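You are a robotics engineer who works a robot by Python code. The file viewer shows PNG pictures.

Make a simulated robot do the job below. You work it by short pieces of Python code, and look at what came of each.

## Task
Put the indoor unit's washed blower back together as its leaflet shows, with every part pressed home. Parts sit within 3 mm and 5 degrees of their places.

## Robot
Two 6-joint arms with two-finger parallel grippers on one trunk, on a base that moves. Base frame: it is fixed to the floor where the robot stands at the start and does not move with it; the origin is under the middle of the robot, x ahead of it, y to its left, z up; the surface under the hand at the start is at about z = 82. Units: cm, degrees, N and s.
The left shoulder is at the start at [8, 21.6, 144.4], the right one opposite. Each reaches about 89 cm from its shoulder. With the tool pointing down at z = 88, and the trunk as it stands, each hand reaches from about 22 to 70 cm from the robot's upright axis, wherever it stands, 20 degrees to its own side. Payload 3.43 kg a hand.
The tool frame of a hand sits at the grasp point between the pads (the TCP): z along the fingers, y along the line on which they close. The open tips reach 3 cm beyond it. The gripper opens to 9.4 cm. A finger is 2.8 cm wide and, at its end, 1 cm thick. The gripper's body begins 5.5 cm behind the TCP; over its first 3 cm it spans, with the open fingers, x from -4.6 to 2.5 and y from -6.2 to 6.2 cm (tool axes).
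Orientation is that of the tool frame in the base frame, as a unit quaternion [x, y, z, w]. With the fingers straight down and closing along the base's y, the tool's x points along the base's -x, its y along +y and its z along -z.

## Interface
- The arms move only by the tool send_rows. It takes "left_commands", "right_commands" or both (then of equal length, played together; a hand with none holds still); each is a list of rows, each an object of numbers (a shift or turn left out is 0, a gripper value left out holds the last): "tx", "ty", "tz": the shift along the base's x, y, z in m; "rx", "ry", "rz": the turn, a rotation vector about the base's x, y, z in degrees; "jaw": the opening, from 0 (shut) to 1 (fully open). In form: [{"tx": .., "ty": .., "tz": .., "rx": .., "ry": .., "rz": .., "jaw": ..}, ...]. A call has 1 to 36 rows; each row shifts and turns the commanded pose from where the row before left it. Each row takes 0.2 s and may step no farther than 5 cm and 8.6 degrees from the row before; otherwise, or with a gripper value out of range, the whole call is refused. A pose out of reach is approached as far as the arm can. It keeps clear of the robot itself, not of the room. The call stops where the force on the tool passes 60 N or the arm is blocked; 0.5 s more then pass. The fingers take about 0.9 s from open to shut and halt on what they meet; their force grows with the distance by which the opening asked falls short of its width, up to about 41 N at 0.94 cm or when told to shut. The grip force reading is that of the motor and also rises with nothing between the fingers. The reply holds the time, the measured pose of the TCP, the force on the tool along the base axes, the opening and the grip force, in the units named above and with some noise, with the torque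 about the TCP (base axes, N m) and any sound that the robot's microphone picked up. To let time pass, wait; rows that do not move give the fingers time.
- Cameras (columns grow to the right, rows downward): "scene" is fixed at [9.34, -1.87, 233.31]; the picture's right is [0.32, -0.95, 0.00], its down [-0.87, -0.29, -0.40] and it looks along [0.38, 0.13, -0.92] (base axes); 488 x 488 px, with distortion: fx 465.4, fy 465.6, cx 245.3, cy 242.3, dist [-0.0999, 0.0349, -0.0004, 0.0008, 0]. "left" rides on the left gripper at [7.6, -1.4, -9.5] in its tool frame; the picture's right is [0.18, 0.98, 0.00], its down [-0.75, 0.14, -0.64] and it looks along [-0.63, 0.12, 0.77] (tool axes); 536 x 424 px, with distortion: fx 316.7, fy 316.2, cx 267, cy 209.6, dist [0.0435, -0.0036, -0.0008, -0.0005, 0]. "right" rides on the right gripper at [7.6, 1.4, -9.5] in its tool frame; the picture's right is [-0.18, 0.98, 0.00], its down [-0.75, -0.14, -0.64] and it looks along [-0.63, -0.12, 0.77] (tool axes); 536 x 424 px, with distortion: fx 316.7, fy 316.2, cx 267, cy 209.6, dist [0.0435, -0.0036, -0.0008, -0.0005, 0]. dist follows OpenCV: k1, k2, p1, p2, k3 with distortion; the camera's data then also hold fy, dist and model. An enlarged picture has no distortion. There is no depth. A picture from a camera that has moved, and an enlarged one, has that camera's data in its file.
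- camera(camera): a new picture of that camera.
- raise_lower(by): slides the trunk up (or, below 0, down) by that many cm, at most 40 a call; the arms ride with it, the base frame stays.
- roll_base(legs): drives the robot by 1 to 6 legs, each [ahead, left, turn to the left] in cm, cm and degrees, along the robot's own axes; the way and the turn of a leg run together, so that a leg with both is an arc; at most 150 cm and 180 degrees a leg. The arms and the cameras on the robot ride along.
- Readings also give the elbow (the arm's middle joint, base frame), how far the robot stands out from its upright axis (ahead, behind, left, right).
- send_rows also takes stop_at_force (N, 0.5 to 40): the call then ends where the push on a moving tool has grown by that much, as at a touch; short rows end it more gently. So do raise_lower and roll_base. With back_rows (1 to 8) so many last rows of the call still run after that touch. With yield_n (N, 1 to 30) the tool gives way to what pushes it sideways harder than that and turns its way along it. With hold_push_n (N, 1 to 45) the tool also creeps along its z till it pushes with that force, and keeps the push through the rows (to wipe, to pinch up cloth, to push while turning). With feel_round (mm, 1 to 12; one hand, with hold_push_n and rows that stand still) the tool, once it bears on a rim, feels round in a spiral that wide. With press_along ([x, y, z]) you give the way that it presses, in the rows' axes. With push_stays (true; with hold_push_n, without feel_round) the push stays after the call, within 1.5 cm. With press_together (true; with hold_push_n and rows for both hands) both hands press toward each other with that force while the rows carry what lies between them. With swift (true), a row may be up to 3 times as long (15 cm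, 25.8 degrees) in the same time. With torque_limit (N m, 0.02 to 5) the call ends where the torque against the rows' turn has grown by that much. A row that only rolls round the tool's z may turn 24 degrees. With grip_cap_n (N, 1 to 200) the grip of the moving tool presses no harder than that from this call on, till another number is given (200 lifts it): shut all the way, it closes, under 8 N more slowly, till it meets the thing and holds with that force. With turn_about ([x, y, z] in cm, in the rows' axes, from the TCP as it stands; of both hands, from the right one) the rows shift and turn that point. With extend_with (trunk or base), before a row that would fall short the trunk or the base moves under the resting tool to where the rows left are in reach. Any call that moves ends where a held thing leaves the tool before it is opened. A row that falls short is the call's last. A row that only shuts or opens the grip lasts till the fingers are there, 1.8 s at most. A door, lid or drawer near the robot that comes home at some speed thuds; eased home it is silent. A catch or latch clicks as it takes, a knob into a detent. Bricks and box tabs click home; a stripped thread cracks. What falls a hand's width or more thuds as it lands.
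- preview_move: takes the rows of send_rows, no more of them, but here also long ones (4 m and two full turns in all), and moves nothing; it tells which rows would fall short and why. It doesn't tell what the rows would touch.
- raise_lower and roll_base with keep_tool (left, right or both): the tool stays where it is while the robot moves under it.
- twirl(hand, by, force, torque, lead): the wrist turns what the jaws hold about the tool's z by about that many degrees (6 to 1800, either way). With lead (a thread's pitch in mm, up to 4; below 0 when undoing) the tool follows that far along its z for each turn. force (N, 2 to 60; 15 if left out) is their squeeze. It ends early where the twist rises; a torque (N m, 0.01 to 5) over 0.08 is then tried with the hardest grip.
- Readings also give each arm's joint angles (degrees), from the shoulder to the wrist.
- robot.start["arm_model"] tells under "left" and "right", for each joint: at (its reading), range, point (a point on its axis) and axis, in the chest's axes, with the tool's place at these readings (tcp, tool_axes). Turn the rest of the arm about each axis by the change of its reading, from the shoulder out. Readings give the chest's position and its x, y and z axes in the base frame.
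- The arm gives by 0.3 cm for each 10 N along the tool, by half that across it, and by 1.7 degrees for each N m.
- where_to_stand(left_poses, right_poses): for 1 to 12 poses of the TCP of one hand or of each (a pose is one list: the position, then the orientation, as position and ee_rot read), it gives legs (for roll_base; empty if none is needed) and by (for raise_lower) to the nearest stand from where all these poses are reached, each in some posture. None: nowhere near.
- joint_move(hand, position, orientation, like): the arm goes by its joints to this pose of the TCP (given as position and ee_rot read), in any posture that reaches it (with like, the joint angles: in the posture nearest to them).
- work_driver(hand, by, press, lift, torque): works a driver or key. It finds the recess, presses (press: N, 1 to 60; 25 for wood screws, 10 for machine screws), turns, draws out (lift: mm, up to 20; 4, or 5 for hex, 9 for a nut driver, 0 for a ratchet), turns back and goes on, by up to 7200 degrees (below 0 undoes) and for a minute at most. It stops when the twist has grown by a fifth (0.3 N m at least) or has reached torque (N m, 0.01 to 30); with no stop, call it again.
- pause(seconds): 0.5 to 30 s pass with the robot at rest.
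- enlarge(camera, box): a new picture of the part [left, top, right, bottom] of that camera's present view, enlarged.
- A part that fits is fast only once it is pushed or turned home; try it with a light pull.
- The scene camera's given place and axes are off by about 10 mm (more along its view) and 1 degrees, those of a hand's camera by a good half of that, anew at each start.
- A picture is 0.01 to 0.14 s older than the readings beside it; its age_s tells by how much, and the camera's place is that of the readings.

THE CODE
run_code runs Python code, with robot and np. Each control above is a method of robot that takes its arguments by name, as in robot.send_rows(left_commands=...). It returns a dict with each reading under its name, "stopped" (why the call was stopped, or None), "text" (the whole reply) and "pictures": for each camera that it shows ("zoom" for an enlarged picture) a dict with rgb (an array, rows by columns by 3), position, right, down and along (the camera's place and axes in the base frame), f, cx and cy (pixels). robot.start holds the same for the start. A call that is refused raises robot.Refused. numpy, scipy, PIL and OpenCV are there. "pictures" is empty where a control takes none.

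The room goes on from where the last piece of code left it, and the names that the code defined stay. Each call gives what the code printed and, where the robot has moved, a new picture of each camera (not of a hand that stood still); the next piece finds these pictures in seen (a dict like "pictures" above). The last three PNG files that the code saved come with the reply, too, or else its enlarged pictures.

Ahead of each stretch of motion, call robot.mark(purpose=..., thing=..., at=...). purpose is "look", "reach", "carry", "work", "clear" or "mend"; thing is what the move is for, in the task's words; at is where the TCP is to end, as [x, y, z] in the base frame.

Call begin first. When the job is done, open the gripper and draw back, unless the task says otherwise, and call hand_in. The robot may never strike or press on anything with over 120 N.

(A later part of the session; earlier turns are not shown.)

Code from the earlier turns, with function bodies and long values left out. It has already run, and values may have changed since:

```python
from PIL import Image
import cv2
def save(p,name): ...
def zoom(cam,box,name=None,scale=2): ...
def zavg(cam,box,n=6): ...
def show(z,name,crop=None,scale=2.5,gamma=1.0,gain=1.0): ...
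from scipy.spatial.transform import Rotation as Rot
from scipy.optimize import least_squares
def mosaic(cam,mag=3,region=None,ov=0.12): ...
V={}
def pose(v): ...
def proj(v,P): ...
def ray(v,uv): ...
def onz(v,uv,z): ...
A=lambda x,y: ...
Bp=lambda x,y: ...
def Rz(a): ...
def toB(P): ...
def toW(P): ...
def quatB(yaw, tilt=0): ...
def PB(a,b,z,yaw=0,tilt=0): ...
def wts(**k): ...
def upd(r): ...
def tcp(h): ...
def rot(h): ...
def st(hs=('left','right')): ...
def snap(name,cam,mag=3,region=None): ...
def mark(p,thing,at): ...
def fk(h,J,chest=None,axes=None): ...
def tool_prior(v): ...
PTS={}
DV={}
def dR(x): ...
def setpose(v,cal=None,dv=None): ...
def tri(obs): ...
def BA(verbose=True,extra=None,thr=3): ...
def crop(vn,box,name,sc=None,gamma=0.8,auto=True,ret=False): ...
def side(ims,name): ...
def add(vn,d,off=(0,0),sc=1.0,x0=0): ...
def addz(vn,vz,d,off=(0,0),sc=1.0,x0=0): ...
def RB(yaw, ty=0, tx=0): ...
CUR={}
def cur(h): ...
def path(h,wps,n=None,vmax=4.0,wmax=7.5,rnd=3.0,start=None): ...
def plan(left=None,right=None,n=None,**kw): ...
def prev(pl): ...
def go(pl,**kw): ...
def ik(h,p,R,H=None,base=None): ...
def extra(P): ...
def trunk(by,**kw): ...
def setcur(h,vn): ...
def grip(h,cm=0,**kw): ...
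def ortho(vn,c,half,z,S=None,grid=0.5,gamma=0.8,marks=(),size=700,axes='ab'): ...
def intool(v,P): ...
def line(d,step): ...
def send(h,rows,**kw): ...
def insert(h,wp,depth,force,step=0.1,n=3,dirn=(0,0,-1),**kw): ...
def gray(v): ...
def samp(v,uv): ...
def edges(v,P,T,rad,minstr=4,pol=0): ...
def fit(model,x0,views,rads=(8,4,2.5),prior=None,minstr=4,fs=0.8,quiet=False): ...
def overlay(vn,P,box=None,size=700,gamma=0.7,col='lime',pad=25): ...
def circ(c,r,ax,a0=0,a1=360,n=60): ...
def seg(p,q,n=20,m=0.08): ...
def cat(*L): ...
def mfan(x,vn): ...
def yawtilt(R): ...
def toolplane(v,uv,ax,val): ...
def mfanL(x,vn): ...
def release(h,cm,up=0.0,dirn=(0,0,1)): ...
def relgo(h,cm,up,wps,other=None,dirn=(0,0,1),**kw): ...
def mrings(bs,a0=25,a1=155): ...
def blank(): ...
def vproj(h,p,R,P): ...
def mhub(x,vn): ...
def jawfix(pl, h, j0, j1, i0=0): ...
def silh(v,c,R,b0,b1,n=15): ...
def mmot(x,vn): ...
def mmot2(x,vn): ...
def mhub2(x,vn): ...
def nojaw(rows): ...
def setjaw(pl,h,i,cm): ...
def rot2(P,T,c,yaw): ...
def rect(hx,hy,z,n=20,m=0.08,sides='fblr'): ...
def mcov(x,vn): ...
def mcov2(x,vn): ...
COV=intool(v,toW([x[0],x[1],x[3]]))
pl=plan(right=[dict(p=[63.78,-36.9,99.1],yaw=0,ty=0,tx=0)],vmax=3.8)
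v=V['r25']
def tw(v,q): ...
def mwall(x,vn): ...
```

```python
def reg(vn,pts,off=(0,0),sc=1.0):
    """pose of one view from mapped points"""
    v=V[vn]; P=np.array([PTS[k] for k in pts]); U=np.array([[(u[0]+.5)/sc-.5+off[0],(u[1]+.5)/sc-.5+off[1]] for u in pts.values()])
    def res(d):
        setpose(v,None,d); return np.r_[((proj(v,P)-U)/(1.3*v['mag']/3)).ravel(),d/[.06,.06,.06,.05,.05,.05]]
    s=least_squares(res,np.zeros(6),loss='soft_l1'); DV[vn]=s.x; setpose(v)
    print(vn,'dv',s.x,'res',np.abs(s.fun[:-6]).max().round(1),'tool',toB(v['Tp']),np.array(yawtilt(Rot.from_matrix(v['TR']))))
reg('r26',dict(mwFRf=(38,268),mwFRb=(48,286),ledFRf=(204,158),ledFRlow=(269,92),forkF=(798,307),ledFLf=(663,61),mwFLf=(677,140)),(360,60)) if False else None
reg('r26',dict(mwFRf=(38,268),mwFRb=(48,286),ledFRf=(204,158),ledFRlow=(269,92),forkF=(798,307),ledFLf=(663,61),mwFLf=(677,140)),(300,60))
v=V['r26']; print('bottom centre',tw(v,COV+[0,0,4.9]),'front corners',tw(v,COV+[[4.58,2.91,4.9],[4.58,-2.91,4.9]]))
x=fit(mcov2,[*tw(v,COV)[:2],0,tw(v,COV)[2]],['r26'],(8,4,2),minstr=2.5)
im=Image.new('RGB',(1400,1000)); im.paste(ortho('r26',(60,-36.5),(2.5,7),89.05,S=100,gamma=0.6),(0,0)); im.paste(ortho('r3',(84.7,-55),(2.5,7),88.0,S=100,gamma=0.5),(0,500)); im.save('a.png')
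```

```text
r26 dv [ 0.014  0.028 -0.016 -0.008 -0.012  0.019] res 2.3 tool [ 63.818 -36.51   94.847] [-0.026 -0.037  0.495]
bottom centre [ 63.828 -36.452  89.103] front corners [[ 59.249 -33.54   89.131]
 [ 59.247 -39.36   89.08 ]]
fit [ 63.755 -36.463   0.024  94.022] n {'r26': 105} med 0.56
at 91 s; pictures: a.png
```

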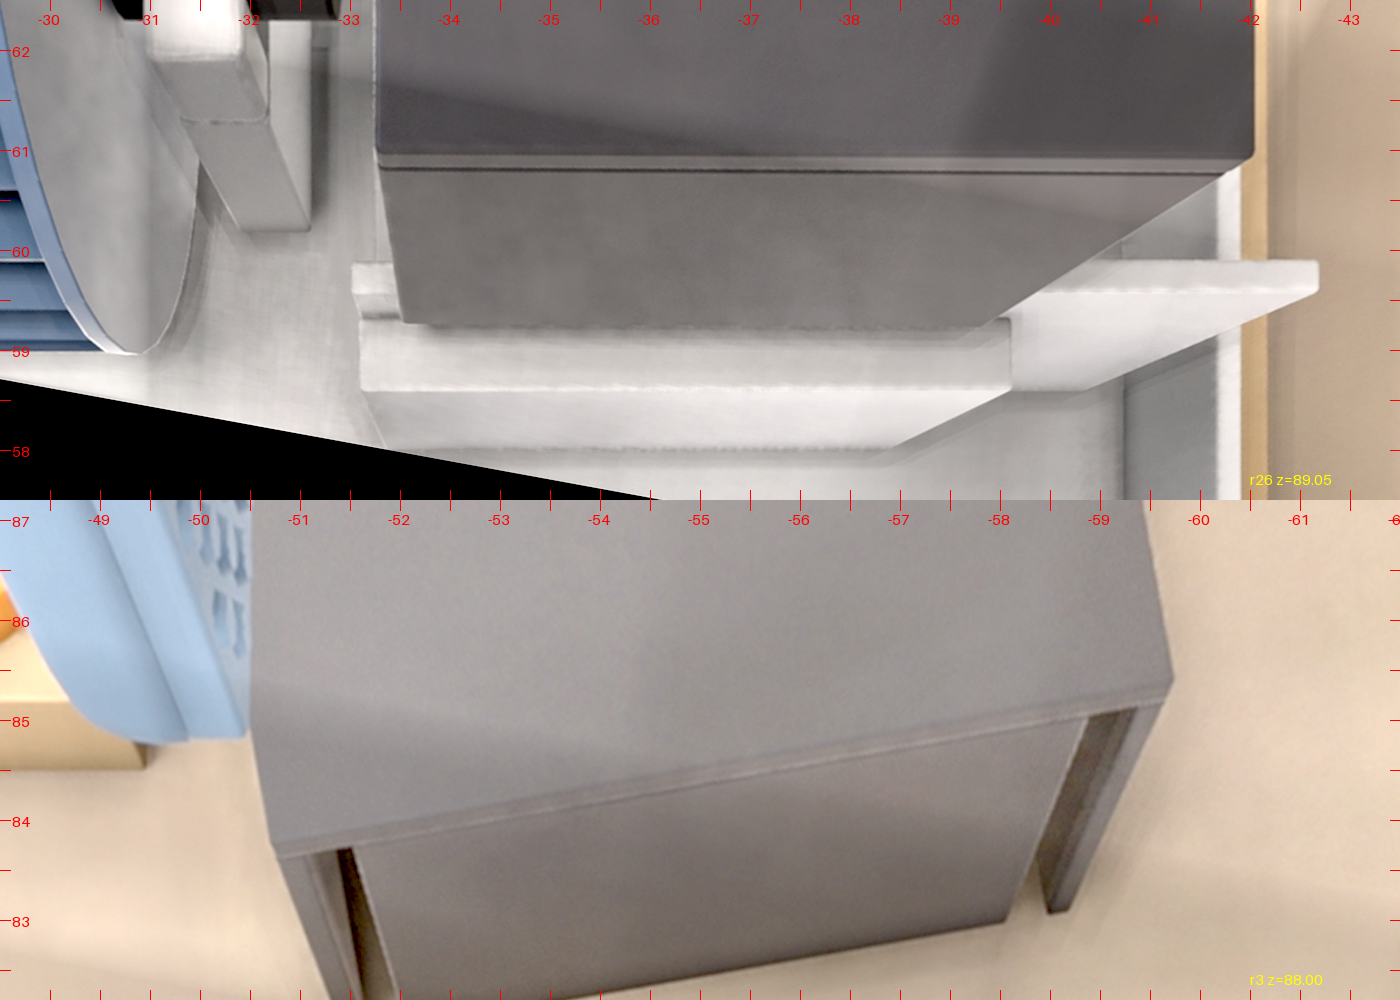

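```python
mark('work','motor cover',[63.77,-36.48,93.7])
w=toW([-0.3,0,0.45]); d=toW([-0.06,0.03,0.03])/100
r=send('right',[dict(tx=d[0],ty=d[1],tz=d[2],rx=w[0],ry=w[1],rz=w[2]),{}])
r=send('right',[{}]*5,hold_push_n=25,feel_round=2)
snap('r27','right'); Image.fromarray(V['r27']['rgb'][60:760,300:1400]).save('a.png')
```

```text
t 91.8 stopped None H 145.7 base [22.04, -0.65, 24.0]
  right [ 63.771 -36.503  94.94 ] yaw,tilt [ 0.126 -0.272 -0.176] w 5.73 g 40.6 F [-0.4  1.5 -0.3] M [ 0.07  0.04 -0.04] J [8.2, 2.4, 0.0, 104.7, -0.2, -107.2, -9.1]
  >> right joints allow a turn about the tool's z of: [180.0, -160.0]
t 94.2 stopped stopped in row 5 (right hand): it sank and bears again, or is held from two sides; the commanded pose is now the measured one H 145.56 base [22.03, -0.65, 24.0]
  right [ 63.801 -36.583  93.79 ] yaw,tilt [ 0.349  0.153 -0.384] w 5.73 g 41.1 F [-1.4 -1.2  5.8] M [ 0.05  0.01 -0.03] J [8.3, 1.9, 0.0, 103.4, -0.3, -105.1, -9.3]
  >> right joints allow a turn about the tool's z of: [180.0, -160.0]
  >> the right tool went since the first touch: [-0.01, -0.16, -0.01]
  >> heard: snap
  >> stopped in row 5 (right hand): it sank and bears again, or is held from two sides; the commanded pose is now the measured one
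r27 cam in tool [ 7.718  1.386 -9.46 ]
at 94 s; pictures: scene, right, a.png
```

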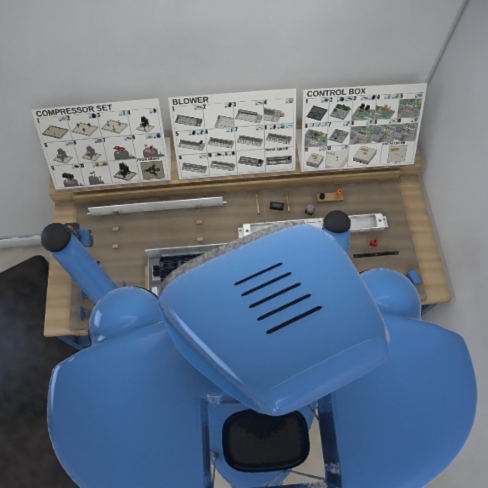

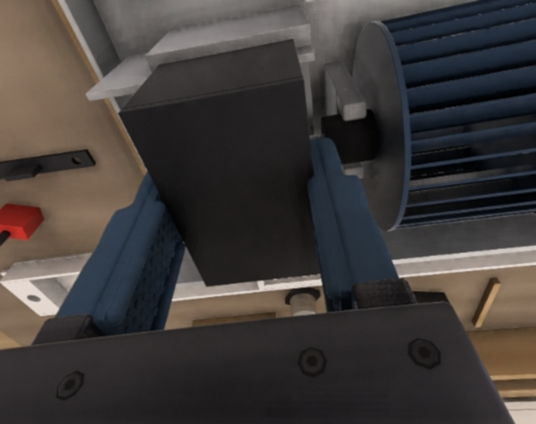

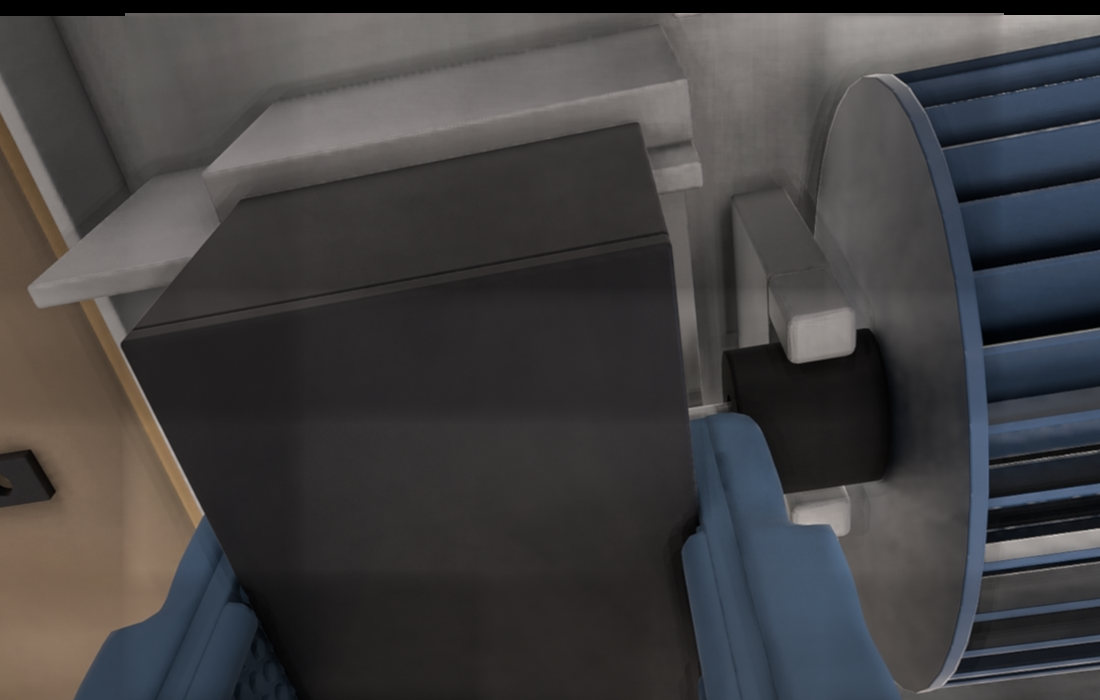

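```python
reg('r27',dict(mwFRf=(28,288),mwFRb=(39,307),ledFRf=(203,174),ledFRlow=(276,102),forkF=(823,336),ledFLf=(688,79),mwFLf=(700,165)),(300,60))
v=V['r27']; print('bottom centre',tw(v,COV+[0,0,4.9]))
xh=fit(mhub2,[63.8,88.85,-32.75],['r27'],(14,8,4,2),minstr=2.5)
def mcap(x,vn):
    a,b,yaw,hx,hy,z=x
    return rot2(*rect(hx,hy,z,20),(a,b),yaw)
xk=fit(mcap,[54.9,-66.7,19,2.3,0.95,86.1],['s0','r17','s23'],(12,8,4,2),minstr=2.5)
im=Image.new('RGB',(1400,1200)); im.paste(ortho('r27',(60,-36.5),(2.5,7),88.0,S=100,gamma=0.6),(0,0)); im.paste(overlay('r17',mcap(xk,0)[0],pad=110),(0,500)); im.paste(overlay('s0',mcap(xk,0)[0]),(700,500)); im.save('a.png')
```

```text
r27 dv [-0.033 -0.038  0.14  -0.018 -0.005  0.018] res 2.5 tool [ 63.732 -36.61   93.926] [ 0.347  0.175 -0.362]
bottom centre [ 63.764 -36.638  88.182]
fit [ 63.696  88.811 -32.806] n {'r27': 230} med 0.39
fit [ 54.942 -66.653  19.701   2.302   1.098  86.227] n {'s0': 74, 'r17': 77, 's23': 0} med 0.18
at 94 s; pictures: a.png
```

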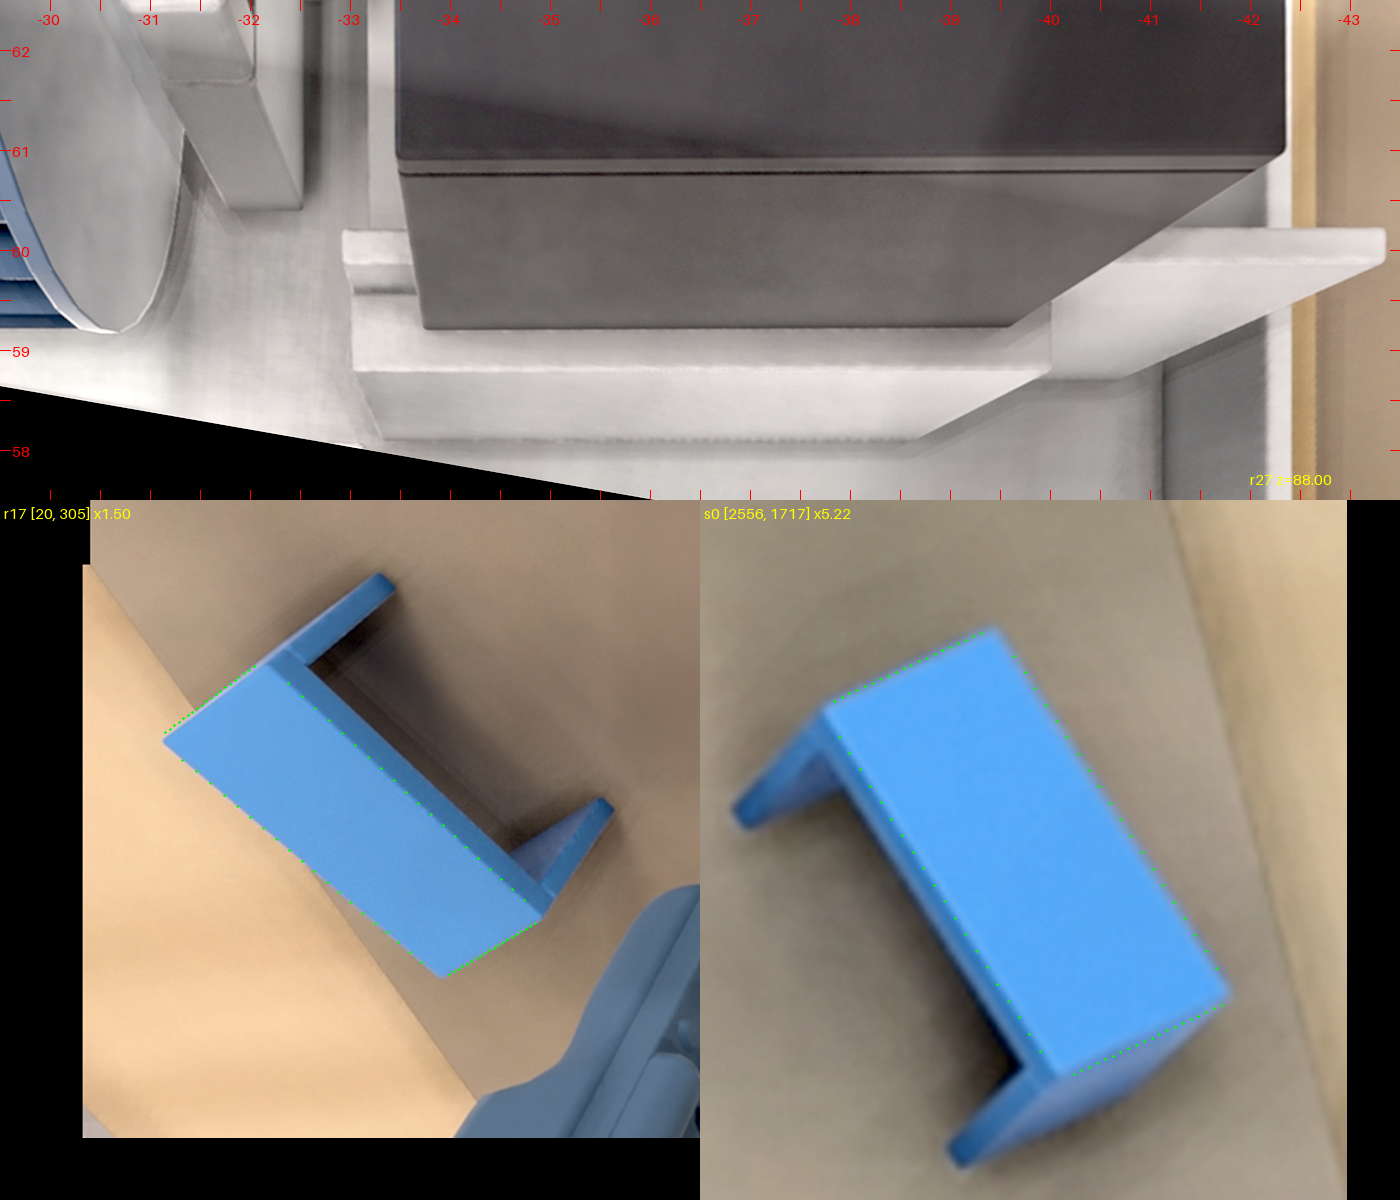

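```python
r=send('right',line([0,0.18,0.12],0.075)+[{},{},{}],stop_at_force=12)
snap('r28','right',3,[100,0,400,150])
def xcorr(va,vb,c,half,z,S=100):
    A=np.asarray(ortho(va,c,half,z,S=S).convert('L'),np.float32)[30:-30,40:-40]; B=np.asarray(ortho(vb,c,half,z,S=S).convert('L'),np.float32)[30:-30,40:-40]
    (dx,dy),q=cv2.phaseCorrelate(A,B,cv2.createHanningWindow(A.shape[::-1],cv2.CV_32F)); return np.array([-dy/S,-dx/S]),q
im=Image.new('RGB',(1400,1000)); im.paste(ortho('r27',(60,-36.5),(2.5,7),88.0,S=100,gamma=0.6),(0,0)); im.paste(ortho('r28',(60,-36.5),(2.5,7),88.0,S=100,gamma=0.6),(0,500)); im.save('a.png')
```

```text
t 95.5 stopped None H 145.58 base [22.04, -0.66, 24.0]
  right [ 63.801 -36.583  93.79 ] yaw,tilt [ 0.349  0.153 -0.384] w 5.73 g 40.5 F [-3.5 -2.   1. ] M [ 0.03  0.02 -0.02] J [8.2, 1.9, 0.0, 103.4, -0.4, -105.1, -9.2]
  >> right joints allow a turn about the tool's z of: [180.0, -160.0]
r28 cam in tool [ 7.714  1.395 -9.46 ]
at 96 s; pictures: scene, a.png
```

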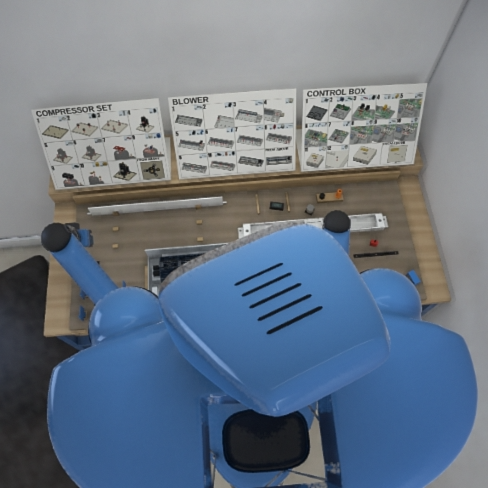

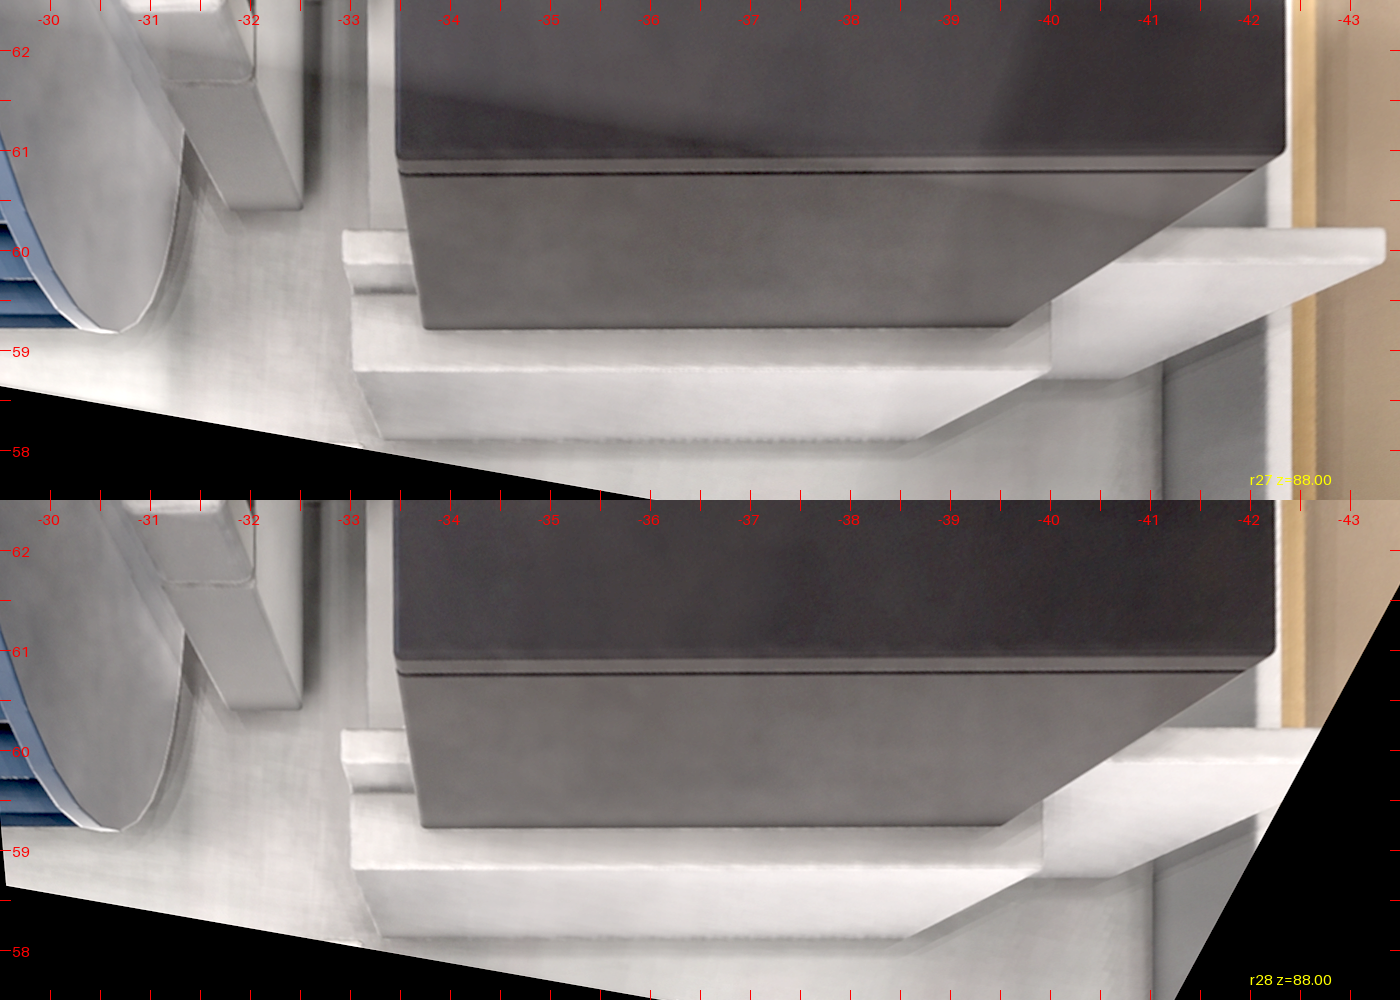

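```python
CUR['right']=(np.array([63.8,-36.5,93.9]),RB(0.2))
pl=plan(right=[dict(d=[0,0,3.6],r=1.2),dict(p=[58,-55,96.5],yaw=-50,r=6),dict(p=[54.9,-66.5,90.6],yaw=-70.3,ty=0,tx=0)])
pl={'right':([dict(jaw=6.6/9.4)]+pl['right'][0],pl['right'][1])}; pl['right'][1][6]=6.6
r=prev(pl)
if 'short' not in r['text']:
    mark('reach','bearing cap',[54.9,-66.5,90.6]); go(pl)
    snap('r29','right'); v=V['r29']; setpose(v)
    def mcap2(x,vn):
        a,b,yaw,z=x
        return rot2(*rect(2.3,1.1,z,25),(a,b),yaw)
    x=fit(mcap2,[54.94,-66.65,19.7,86.23],['r29'],(14,8,4,2),prior=[.3,.3,2,.08],minstr=2.5); print(toB(v['Tp']),yawtilt(Rot.from_matrix(v['TR'])))
    overlay('r29',mcap2(x,0)[0],pad=170,size=900).save('a.png')
```

```text
preview 16 rows: every row is in reach
t 101.0 stopped None H 145.73 base [22.03, -0.65, 24.0]
  right [ 55.012 -66.468  90.53 ] yaw,tilt [-70.261  -0.401   0.097] w 6.64 g 0.1 F [-0.6  0.7 -0.2] M [0.03 0.01 0.02] J [51.8, 15.1, 0.0, 80.6, -0.2, -95.9, 17.8]
  >> right joints allow a turn about the tool's z of: [150.0, -190.0]
r29 cam in tool [ 7.734  1.47  -9.418]
fit [ 54.954 -66.622  19.446  86.013] n {'r29': 100} med 0.34
[ 55.017 -66.439  90.518] (-70.17532351393788, -0.30186285255327766, 0.0849093608297895)
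at 101 s; pictures: scene, right, a.png
```

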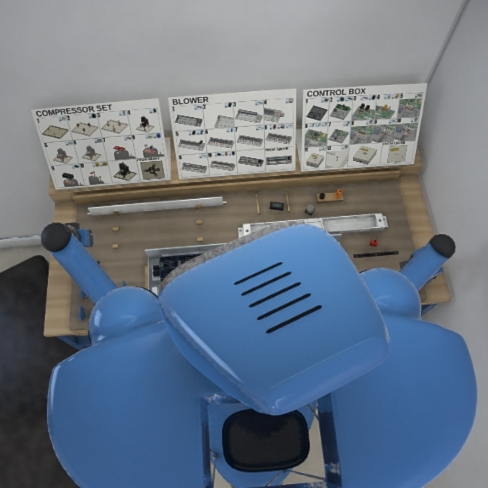

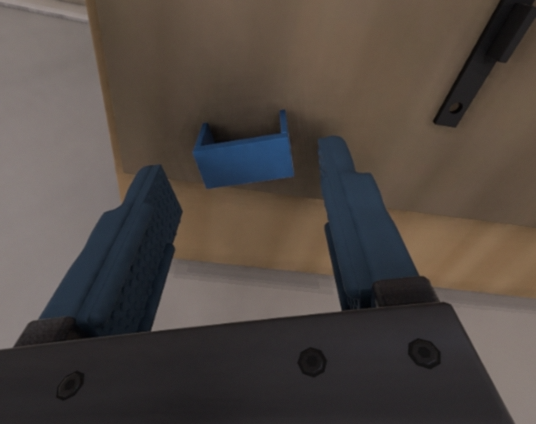

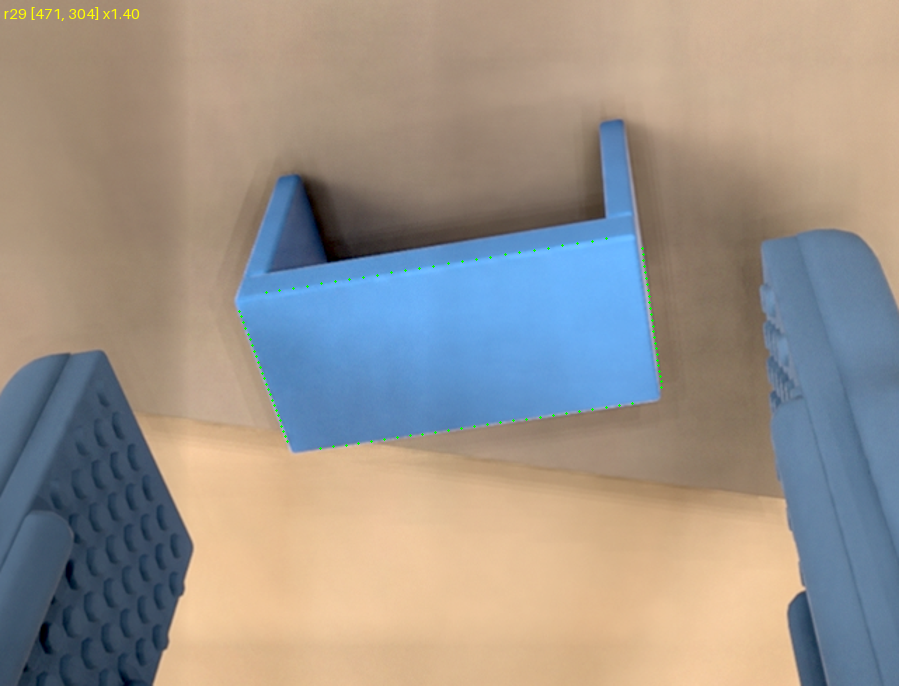

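```python
def mcap3(x,vn):
    a,b,yaw,hx,hy,z,t,z0=x
    L=[rect(hx,hy,z,20),seg([-hx+t,hy,z-t],[hx-t,hy,z-t],20)]
    for s_ in (1,-1): L+=[seg([s_*hx,hy,z0],[s_*hx,hy,z-t],14),seg([s_*(hx-t),hy,z0],[s_*(hx-t),hy,z-t],14),seg([s_*hx,hy,z0],[s_*(hx-t),hy,z0],5,0.25)]
    return rot2(*cat(*L),(a,b),yaw)
xk=fit(mcap3,[54.94,-66.65,19.6,2.25,1.1,86.2,0.3,83.1],['s0','r17','r29'],(6,4,2),minstr=2.5)
side([overlay(vn,mcap3(xk,0)[0],pad=30) for vn in ('r29','r17')],'a.png')
```

```text
fit [ 54.95  -66.664  19.442   2.304   1.096  86.215   0.347  83.091] n {'s0': 132, 'r17': 137, 'r29': 81} med 0.35
at 101 s; pictures: a.png
```

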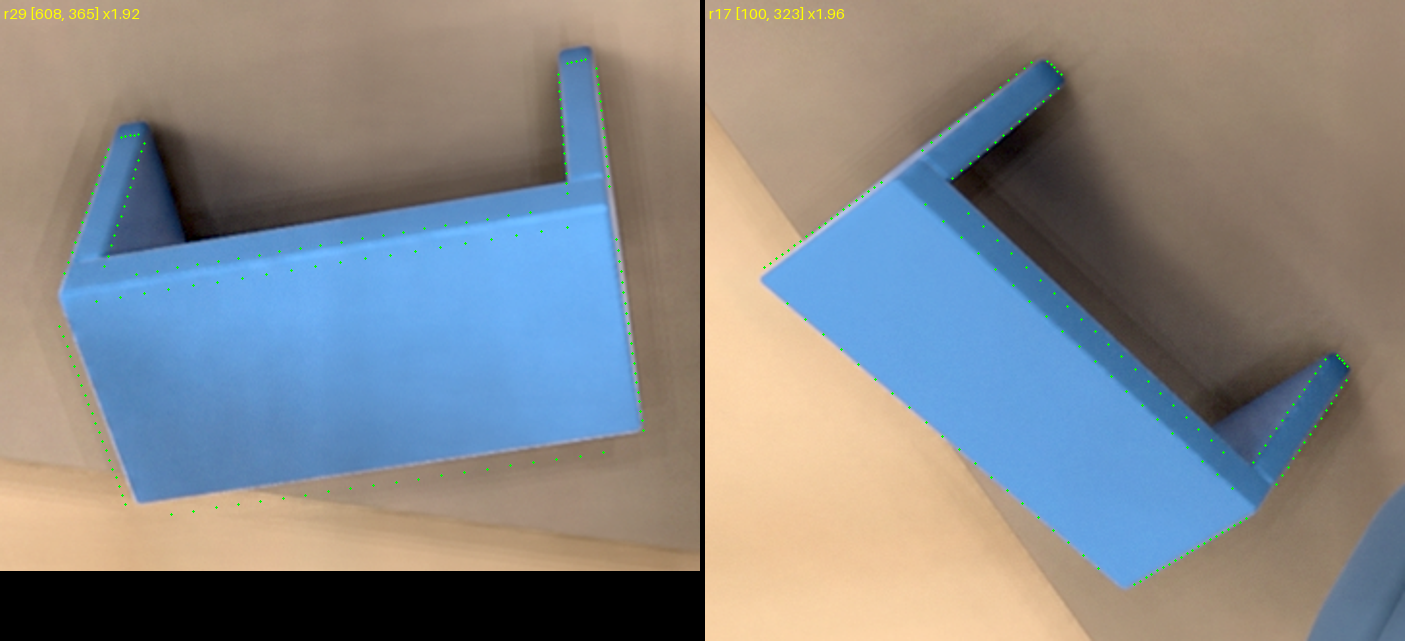

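```python
def capL():
    hx,hy,h,t=2.3,1.1,3.12,0.32
    L=[rect(hx,hy,0,20),seg([-hx+t,hy,-0.5],[hx-t,hy,-0.5],20)]
    for s_ in (1,-1): L+=[seg([s_*hx,hy,-h],[s_*hx,hy,-.5],14),seg([s_*(hx-t),hy,-h],[s_*(hx-t),hy,-.5],14),seg([s_*hx,hy,-h],[s_*(hx-t),hy,-h],8,0.25)]
    return cat(*L)
def fitobj(vn,local,x0,prior=(.3,.3,2,.08),rads=(14,8,4,2),minstr=2.5,name='a.png',pad=40,size=800):
    """x: a,b,yaw,z of the local origin"""
    def m(x,vn_):
        P,T=rot2(*local,x[:2],x[2]); return P+[0,0,x[3]],T
    x=fit(m,x0,[vn],rads,prior=prior,minstr=minstr); v=V[vn]
    q=intool(v,toW([x[0],x[1],x[3]])); yt=np.array(yawtilt(Rot.from_matrix(v['TR'])))
    print(' in tool',q,'tool',toB(v['Tp']),yt)
    if name: overlay(vn,m(x,0)[0],pad=pad,size=size).save(name)
    return x,q
x,q=fitobj('r29',capL(),[54.95,-66.6,19.5,86.12],prior=(.3,.3,2,.1))
setcur('right','r29'); yaw=x[2]-90
tg=np.array([x[0],x[1],x[3]+1.0])+Rz(yaw)@np.array([-0.2,0,0])
mark('reach','bearing cap',tg)
go(plan(right=[dict(p=tg,yaw=yaw,ty=0,tx=0)])); grip('right',0)
snap('r30','right'); x,CAP=fitobj('r30',capL(),x,prior=(.3,.3,2,.1),name='b.png')
```

```text
fit [ 54.949 -66.632  19.646  85.999] n {'r29': 171} med 0.39
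 in tool [-0.172 -0.11   4.52 ] tool [ 55.017 -66.439  90.518] [-70.175  -0.302   0.085]
t 101.9 stopped None H 145.73 base [22.04, -0.65, 24.0]
  right [ 54.964 -66.524  87.18 ] yaw,tilt [-70.155   0.065  -0.408] w 6.64 g 0.1 F [ 0.2 -0.3 -0.4] M [0.01 0.03 0.  ] J [51.9, 15.1, 0.0, 74.4, -0.2, -89.1, 17.8]
  >> right joints allow a turn about the tool's z of: [150.0, -190.0]
t 103.2 stopped None H 145.73 base [22.04, -0.65, 24.0]
  right [ 54.946 -66.515  87.15 ] yaw,tilt [-70.155   0.065  -0.408] w 4.48 g 41.2 F [ 0.1 -0.2 -0.1] M [-0.   -0.01 -0.01] J [51.9, 15.1, 0.0, 74.4, -0.2, -89.1, 17.8]
  >> right joints allow a turn about the tool's z of: [150.0, -190.0]
r30 cam in tool [ 7.718  1.449 -9.427]
fit [ 54.984 -66.675  20.23   86.11 ] n {'r30': 129} med 0.49
 in tool [-0.175 -0.026  1.032] tool [ 54.947 -66.493  87.141] [-70.069   0.091  -0.471]
at 103 s; pictures: scene, right, a.png, b.png
```

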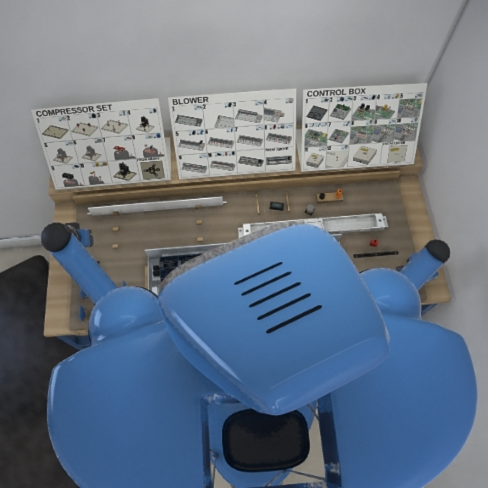

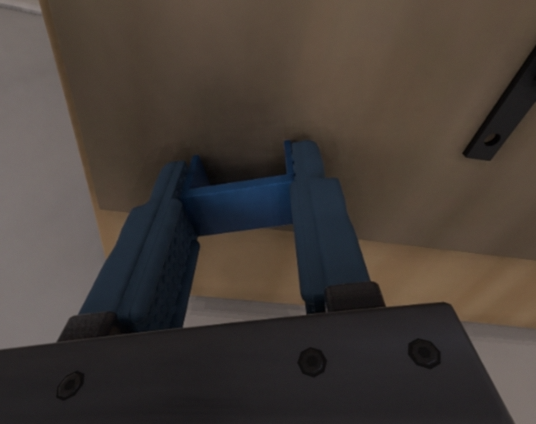

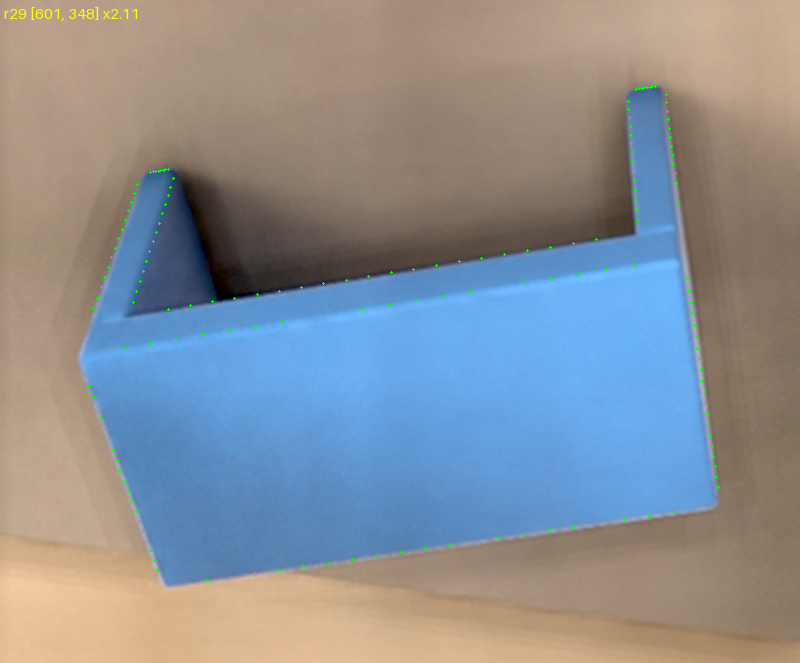

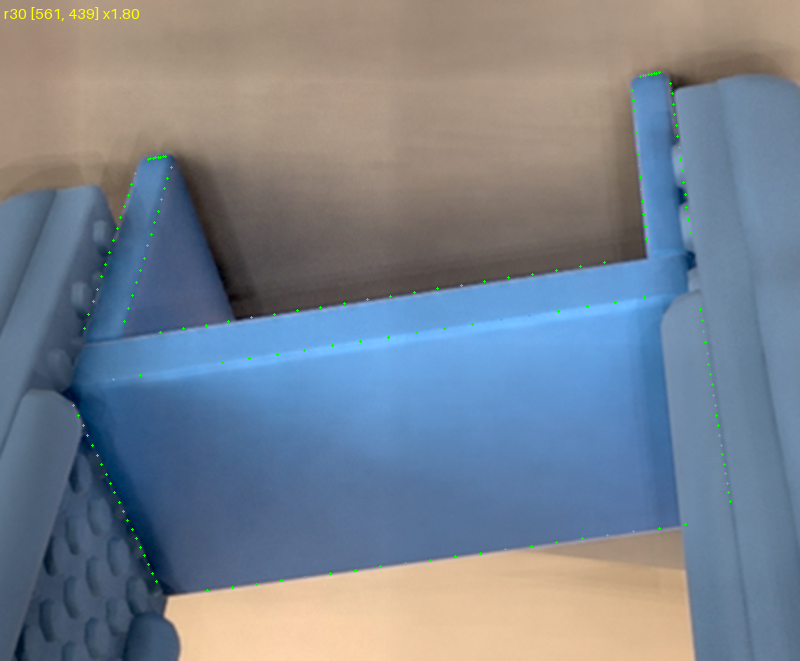

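```python
setcur('right','r30')
pl=plan(right=[dict(p=[55.5,-60,97.6],r=5),dict(p=[58,-35,98.4],yaw=-80,r=8),dict(p=[63.86,19.42,99.3],yaw=-90,ty=0,tx=0,r=1.2),dict(p=[63.86,19.42,97.0])],vmax=4.5)
r=prev(pl)
if 'short' not in r['text']:
    mark('carry','bearing cap',[63.86,19.42,91.1]); go(pl)
    snap('r31','right'); Image.fromarray(V['r31']['rgb'][60:1060,60:1660]).save('a.png')
```

```text
preview 26 rows: right hand would fall short: row 25, 26 (row 25: the arm would meet the robot's body; short by 1.3 cm and 0.0 degrees; no clear posture reaches the last pose from here; it does with the base 7.1 cm ahead and 7.1 to the left; it does with the tool turned by [27.0, 12.0, 0.0] degrees about the base axes; with extend_with the robot looks for a place from which the rows are in reach)
at 103 s; pictures: scene
```

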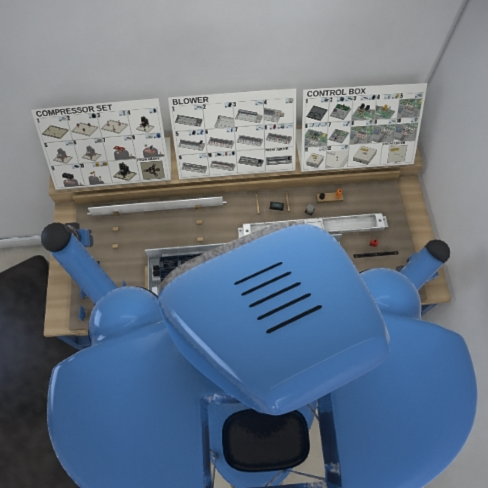

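```python
def probe(h,pts,other=None):
    p0,R0=cur(h); rows=[]
    for (p,yaw) in pts:
        R=RB(yaw); d=toW(np.array(p)-p0)/100; w=(R*R0.inv()).as_rotvec(degrees=True)
        rows.append(dict(tx=d[0],ty=d[1],tz=d[2],rx=w[0],ry=w[1],rz=w[2])); p0,R0=np.array(p,float),R
    kw={h+'_commands':rows}
    if other: kw[('left' if h=='right' else 'right')+'_commands']=other+[{}]*(len(rows)-len(other))
    t=robot.preview_move(**kw)['text']; print(h,pts[-1],t[:150])
probe('right',[([55.5,-60,97.6],-70),([58,-35,98],-80),([63.86,19.42,99],-90),([63.86,19.42,97],-90)],other=line([0,12,0],20))
for sh in (4,7,10):
    probe('right',[([55.5,-60,97.6],-70),([58,-35,98],-80),([63.86,19.42-sh,99],-90),([63.86,19.42-sh,93],-90)])
for b in (-19,-26,-30,-34):
    probe('left',[([60,30,95],0),([55.3,b,94],0),([55.3,b,88],0)])
for b in (17.5,12,8,4):
    probe('right',[([55.5,-60,97.6],-70),([56,-30,97],0),([56,b,99],0),([56,b,96],0)])
```

```text
right ([63.86, 19.42, 97], -90) right hand would fall short: row 3, 4 (row 3: the arm would meet the robot's body; short by 0.7 cm and 0.0 degrees; no clear posture reaches the last 
right ([63.86, 15.420000000000002, 93], -90) every row is in reach
right ([63.86, 12.420000000000002, 93], -90) every row is in reach
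right ([63.86, 9.420000000000002, 93], -90) every row is in reach
left ([55.3, -19, 88], 0) every row is in reach
left ([55.3, -26, 88], 0) every row is in reach
left ([55.3, -30, 88], 0) every row is in reach
left ([55.3, -34, 88], 0) left hand would fall short: row 2, 3 (row 2: the arm would meet the robot's body; short by 3.8 cm and 0.0 degrees; no clear posture reaches the last p
right ([56, 17.5, 96], 0) right hand would fall short: row 3, 4 (row 3: the arm would meet the robot's body; short by 5.8 cm and 0.0 degrees; no clear posture reaches the last 
right ([56, 12, 96], 0) right hand would fall short: row 3, 4 (row 3: the arm would meet the robot's body; short by 0.3 cm and 0.0 degrees; no clear posture reaches the last 
right ([56, 8, 96], 0) every row is in reach
right ([56, 4, 96], 0) every row is in reach
at 103 s; pictures: scene
```

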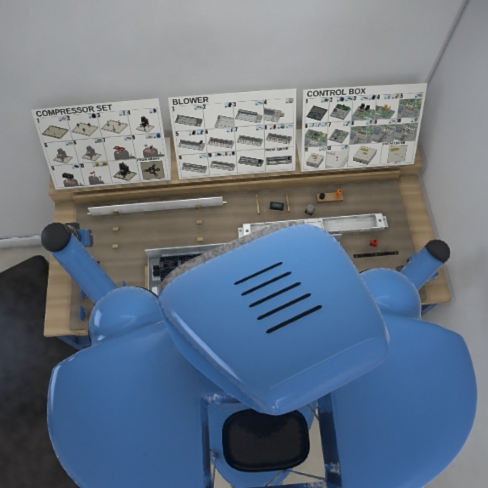

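```python
probe('right',[([55.5,-60,97.6],-70),([58,-35,98],-80),([63.86,15.1,99],-90),([63.86,15.1,90.8],-90)])
probe('left',[([60,30,95],0),([55.3,-30.5,92],0),([55.3,-30.5,87],0)])
probe('left',[([60,30,95],0),([55.3,-31.5,92],0),([55.3,-31.5,87],0)])
pl=plan(right=[dict(p=[55.5,-60,97.6],r=5),dict(p=[58,-35,98.4],yaw=-80,r=8),dict(p=[63.86,15.1,98.5],yaw=-90,ty=0,tx=0)],vmax=4.5)
r=prev(pl)
if 'short' not in r['text']:
    mark('carry','bearing cap',[63.86,19.42,91.1]); go(pl)
    r=upd(robot.roll_base(legs=[[0,4.3,0]])); CUR.clear(); st(); print(toB(r['chest position']))
    snap('r31','right'); Image.fromarray(V['r31']['rgb'][60:1060,60:1660]).save('a.png')
```

```text
right ([63.86, 15.1, 90.8], -90) every row is in reach
left ([55.3, -30.5, 87], 0) left hand would fall short: row 2, 3 (row 2: the arm would meet the robot's body; short by 0.6 cm and 0.0 degrees; no clear posture reaches the last p
left ([55.3, -31.5, 87], 0) left hand would fall short: row 2, 3 (row 2: the arm would meet the robot's body; short by 1.5 cm and 0.0 degrees; no clear posture reaches the last p
preview 24 rows: every row is in reach
t 108.5 stopped None H 145.77 base [22.03, -0.65, 24.0]
  right [63.771 15.211 98.5  ] yaw,tilt [-90.023   0.227   0.283] w 4.48 g 41.0 F [0.2 0.  0.4] M [-0.02 -0.05  0.01] J [-52.5, 40.6, 0.0, 53.1, 0.0, -93.4, 142.0]
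  >> right joints allow a turn about the tool's z of: [30.0, -310.0]
t 109.3 stopped None H 145.7 base [20.14, 4.1, 23.9]
  left [ 67.944  43.531 107.25 ] yaw,tilt [ 0.173 22.223 -0.285] w 3.03 g 0.0 F [-0.6  1.7  0. ] M [-0.1  -0.01 -0.03] J [39.4, 15.1, 0.0, 109.8, 14.1, -106.7, -32.4]
  right [63.877 20.607 98.28 ] yaw,tilt [-90.12    0.186  -0.289] w 4.48 g 41.2 F [ 0.2  1.1 -0.9] M [-0.04  0.01  0.  ] J [-52.5, 40.8, 0.0, 52.9, 0.0, -93.5, 142.0]
[ 20.011  -3.298 145.7  ]
r31 cam in tool [ 7.543  1.343 -9.424]
at 109 s; pictures: scene, right, left, a.png
```

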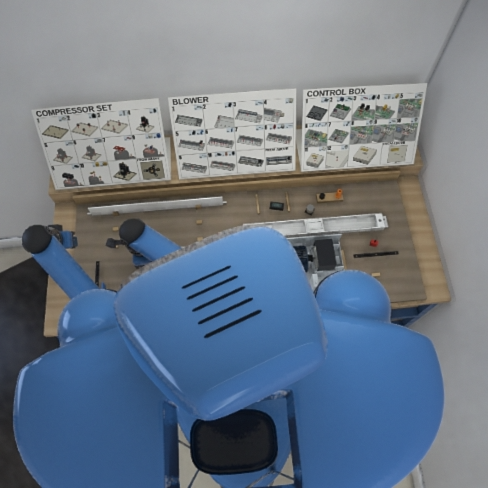

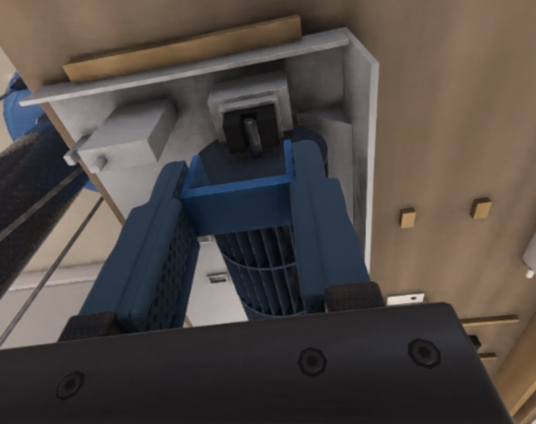

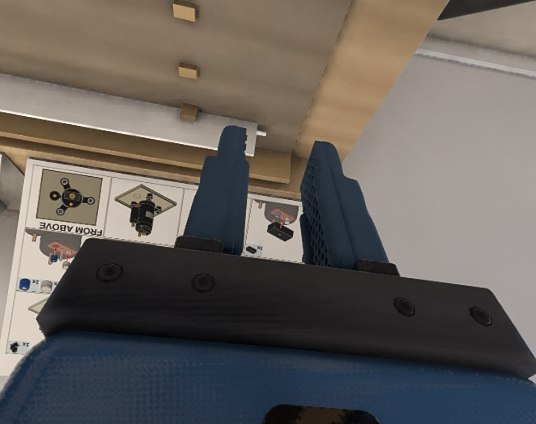

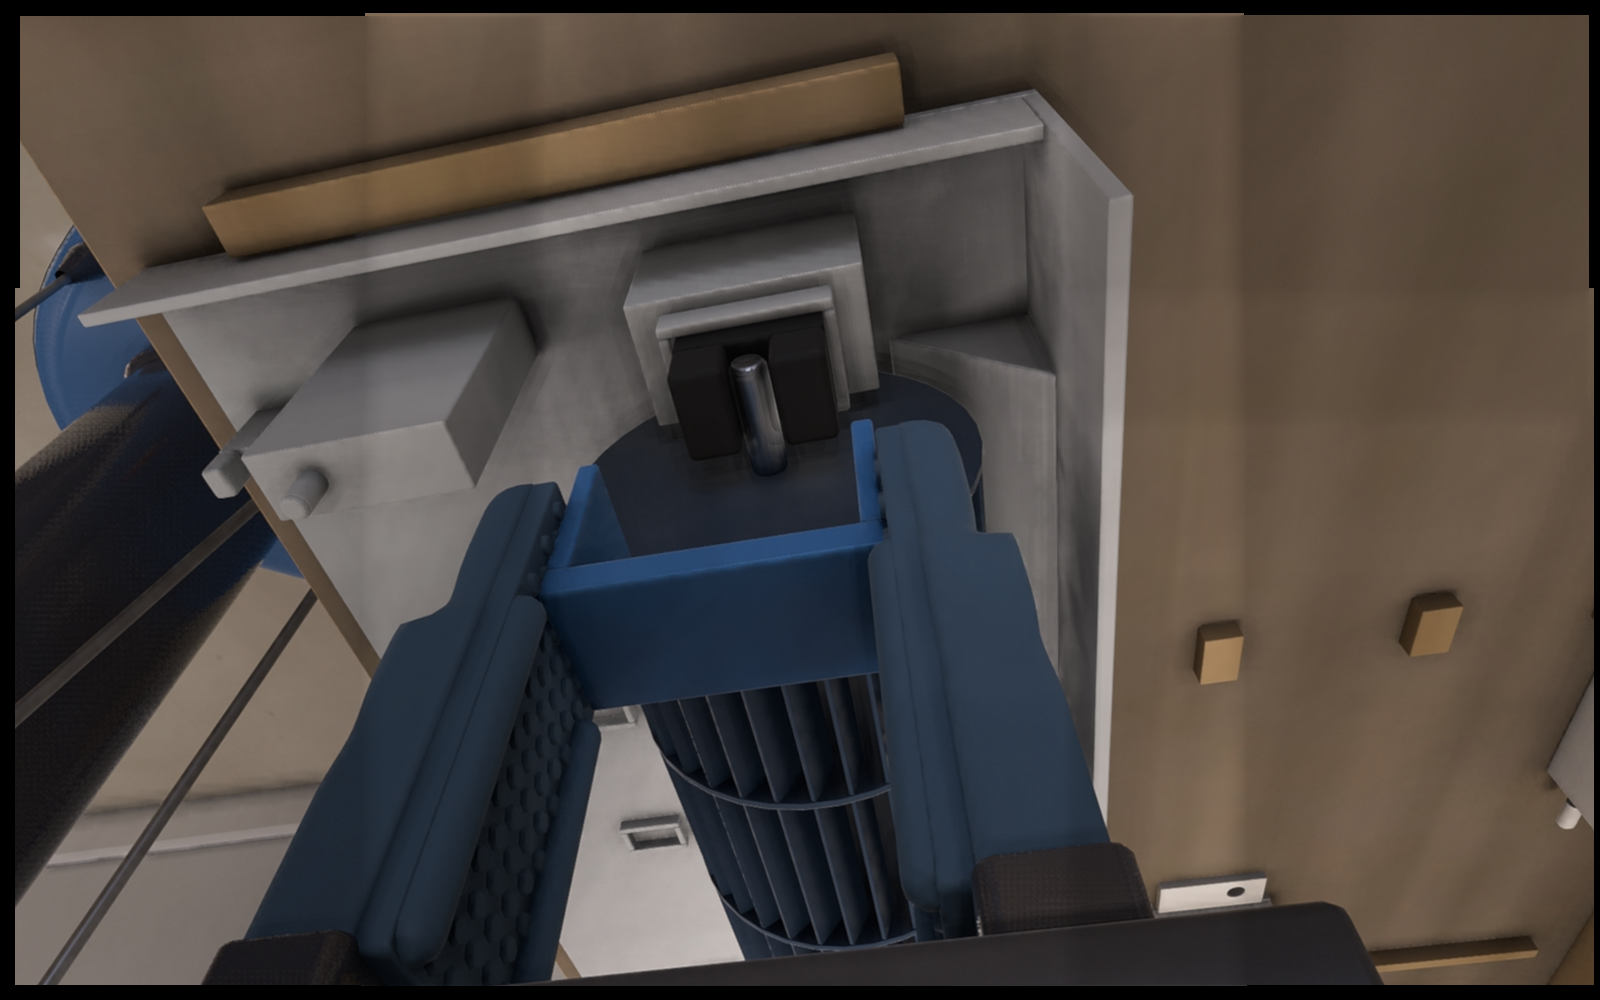

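```python
add('r31',dict(wallTLb=(1133,196),pedBL=(861,262),pedFL=(625,308),pedBR=(879,387),pedFR=(659,426),postLBL=(444,421),postLBR=(476,487),rampTL=(1055,375),panLe=(1236,891),panLeB=(1265,874),wallBL=(1028,315),pedFLlow=(643,253),pinL=(294,506)),(60,60))
u=proj(V['s23'],toW([54.7,19.6,90.6])); print(u)
names=BA(False,extra); v=V['r31']; print(DV['r31'],toB(v['Tp']),yawtilt(Rot.from_matrix(v['TR'])))
for k in ('pedBL','pedFL','pedBR','pedFR','postLBL','postLBR','rampTL'): print(k,toB(PTS[k]))
def mfanLd(x,vn):
    a,z,b=x
    return cat(circ([a,b,z],4.6,'b',180,360,n=100),circ([a,b-6*2+.0,z],4.6,'b',30,150,n=40),circ([a,b-6*3,z],4.6,'b',30,150,n=40))
xf=fit(mfanLd,[63.86,88.85,17.4],['r31'],(8,4,2),prior=[.1,.05,.3],minstr=2.5)
side([ortho('r31',(63.86,19.24),3,87.5,gamma=0.6),ortho('l0',(63.86,19.24),3,87.5)],'a.png')
print('cap bottom',tw(v,CAP+[0,0,3.1]))
```

```text
[1041.873 1894.948]
left [ 0.208 -0.453 -0.679  0.035 -0.234 -0.24 ] +- [0.04 0.03 0.1  0.1  0.13 0.06]
right [ 0.193  0.926  0.821 -0.275 -0.425 -0.452] +- [0.03 0.02 0.1  0.06 0.07 0.04]
scene [ 0.507 -0.578 -0.711  0.322 -0.078  0.763] +- [0.24 0.28 0.18 0.09 0.1  0.04]
finger [1.377 0.04  3.012] cost 150.05034866855542 401
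  res r2 stepTop [3.  1.1]
  res r31 wallBL [   1.  -209.1]
  res s0 capB [-1.5 -1.8]
[ 0.112 -0.258  0.085 -0.045 -0.028 -0.028] [63.86  20.312 98.355] (-90.00762441605542, 0.16294794899543208, -0.40441192948694243)
pedBL [66.362 20.847 86.862]
pedFL [61.203 20.848 86.881]
pedBR [66.377 17.991 86.839]
pedFR [61.18  17.982 86.928]
postLBL [57.754 20.359 89.876]
postLBR [57.76  18.796 89.854]
rampTL [70.355 17.549 86.857]
fit [63.747 88.718 17.455] n {'r31': 79} med 0.21
cap bottom [63.846 20.108 94.224]
at 109 s; pictures: a.png
```

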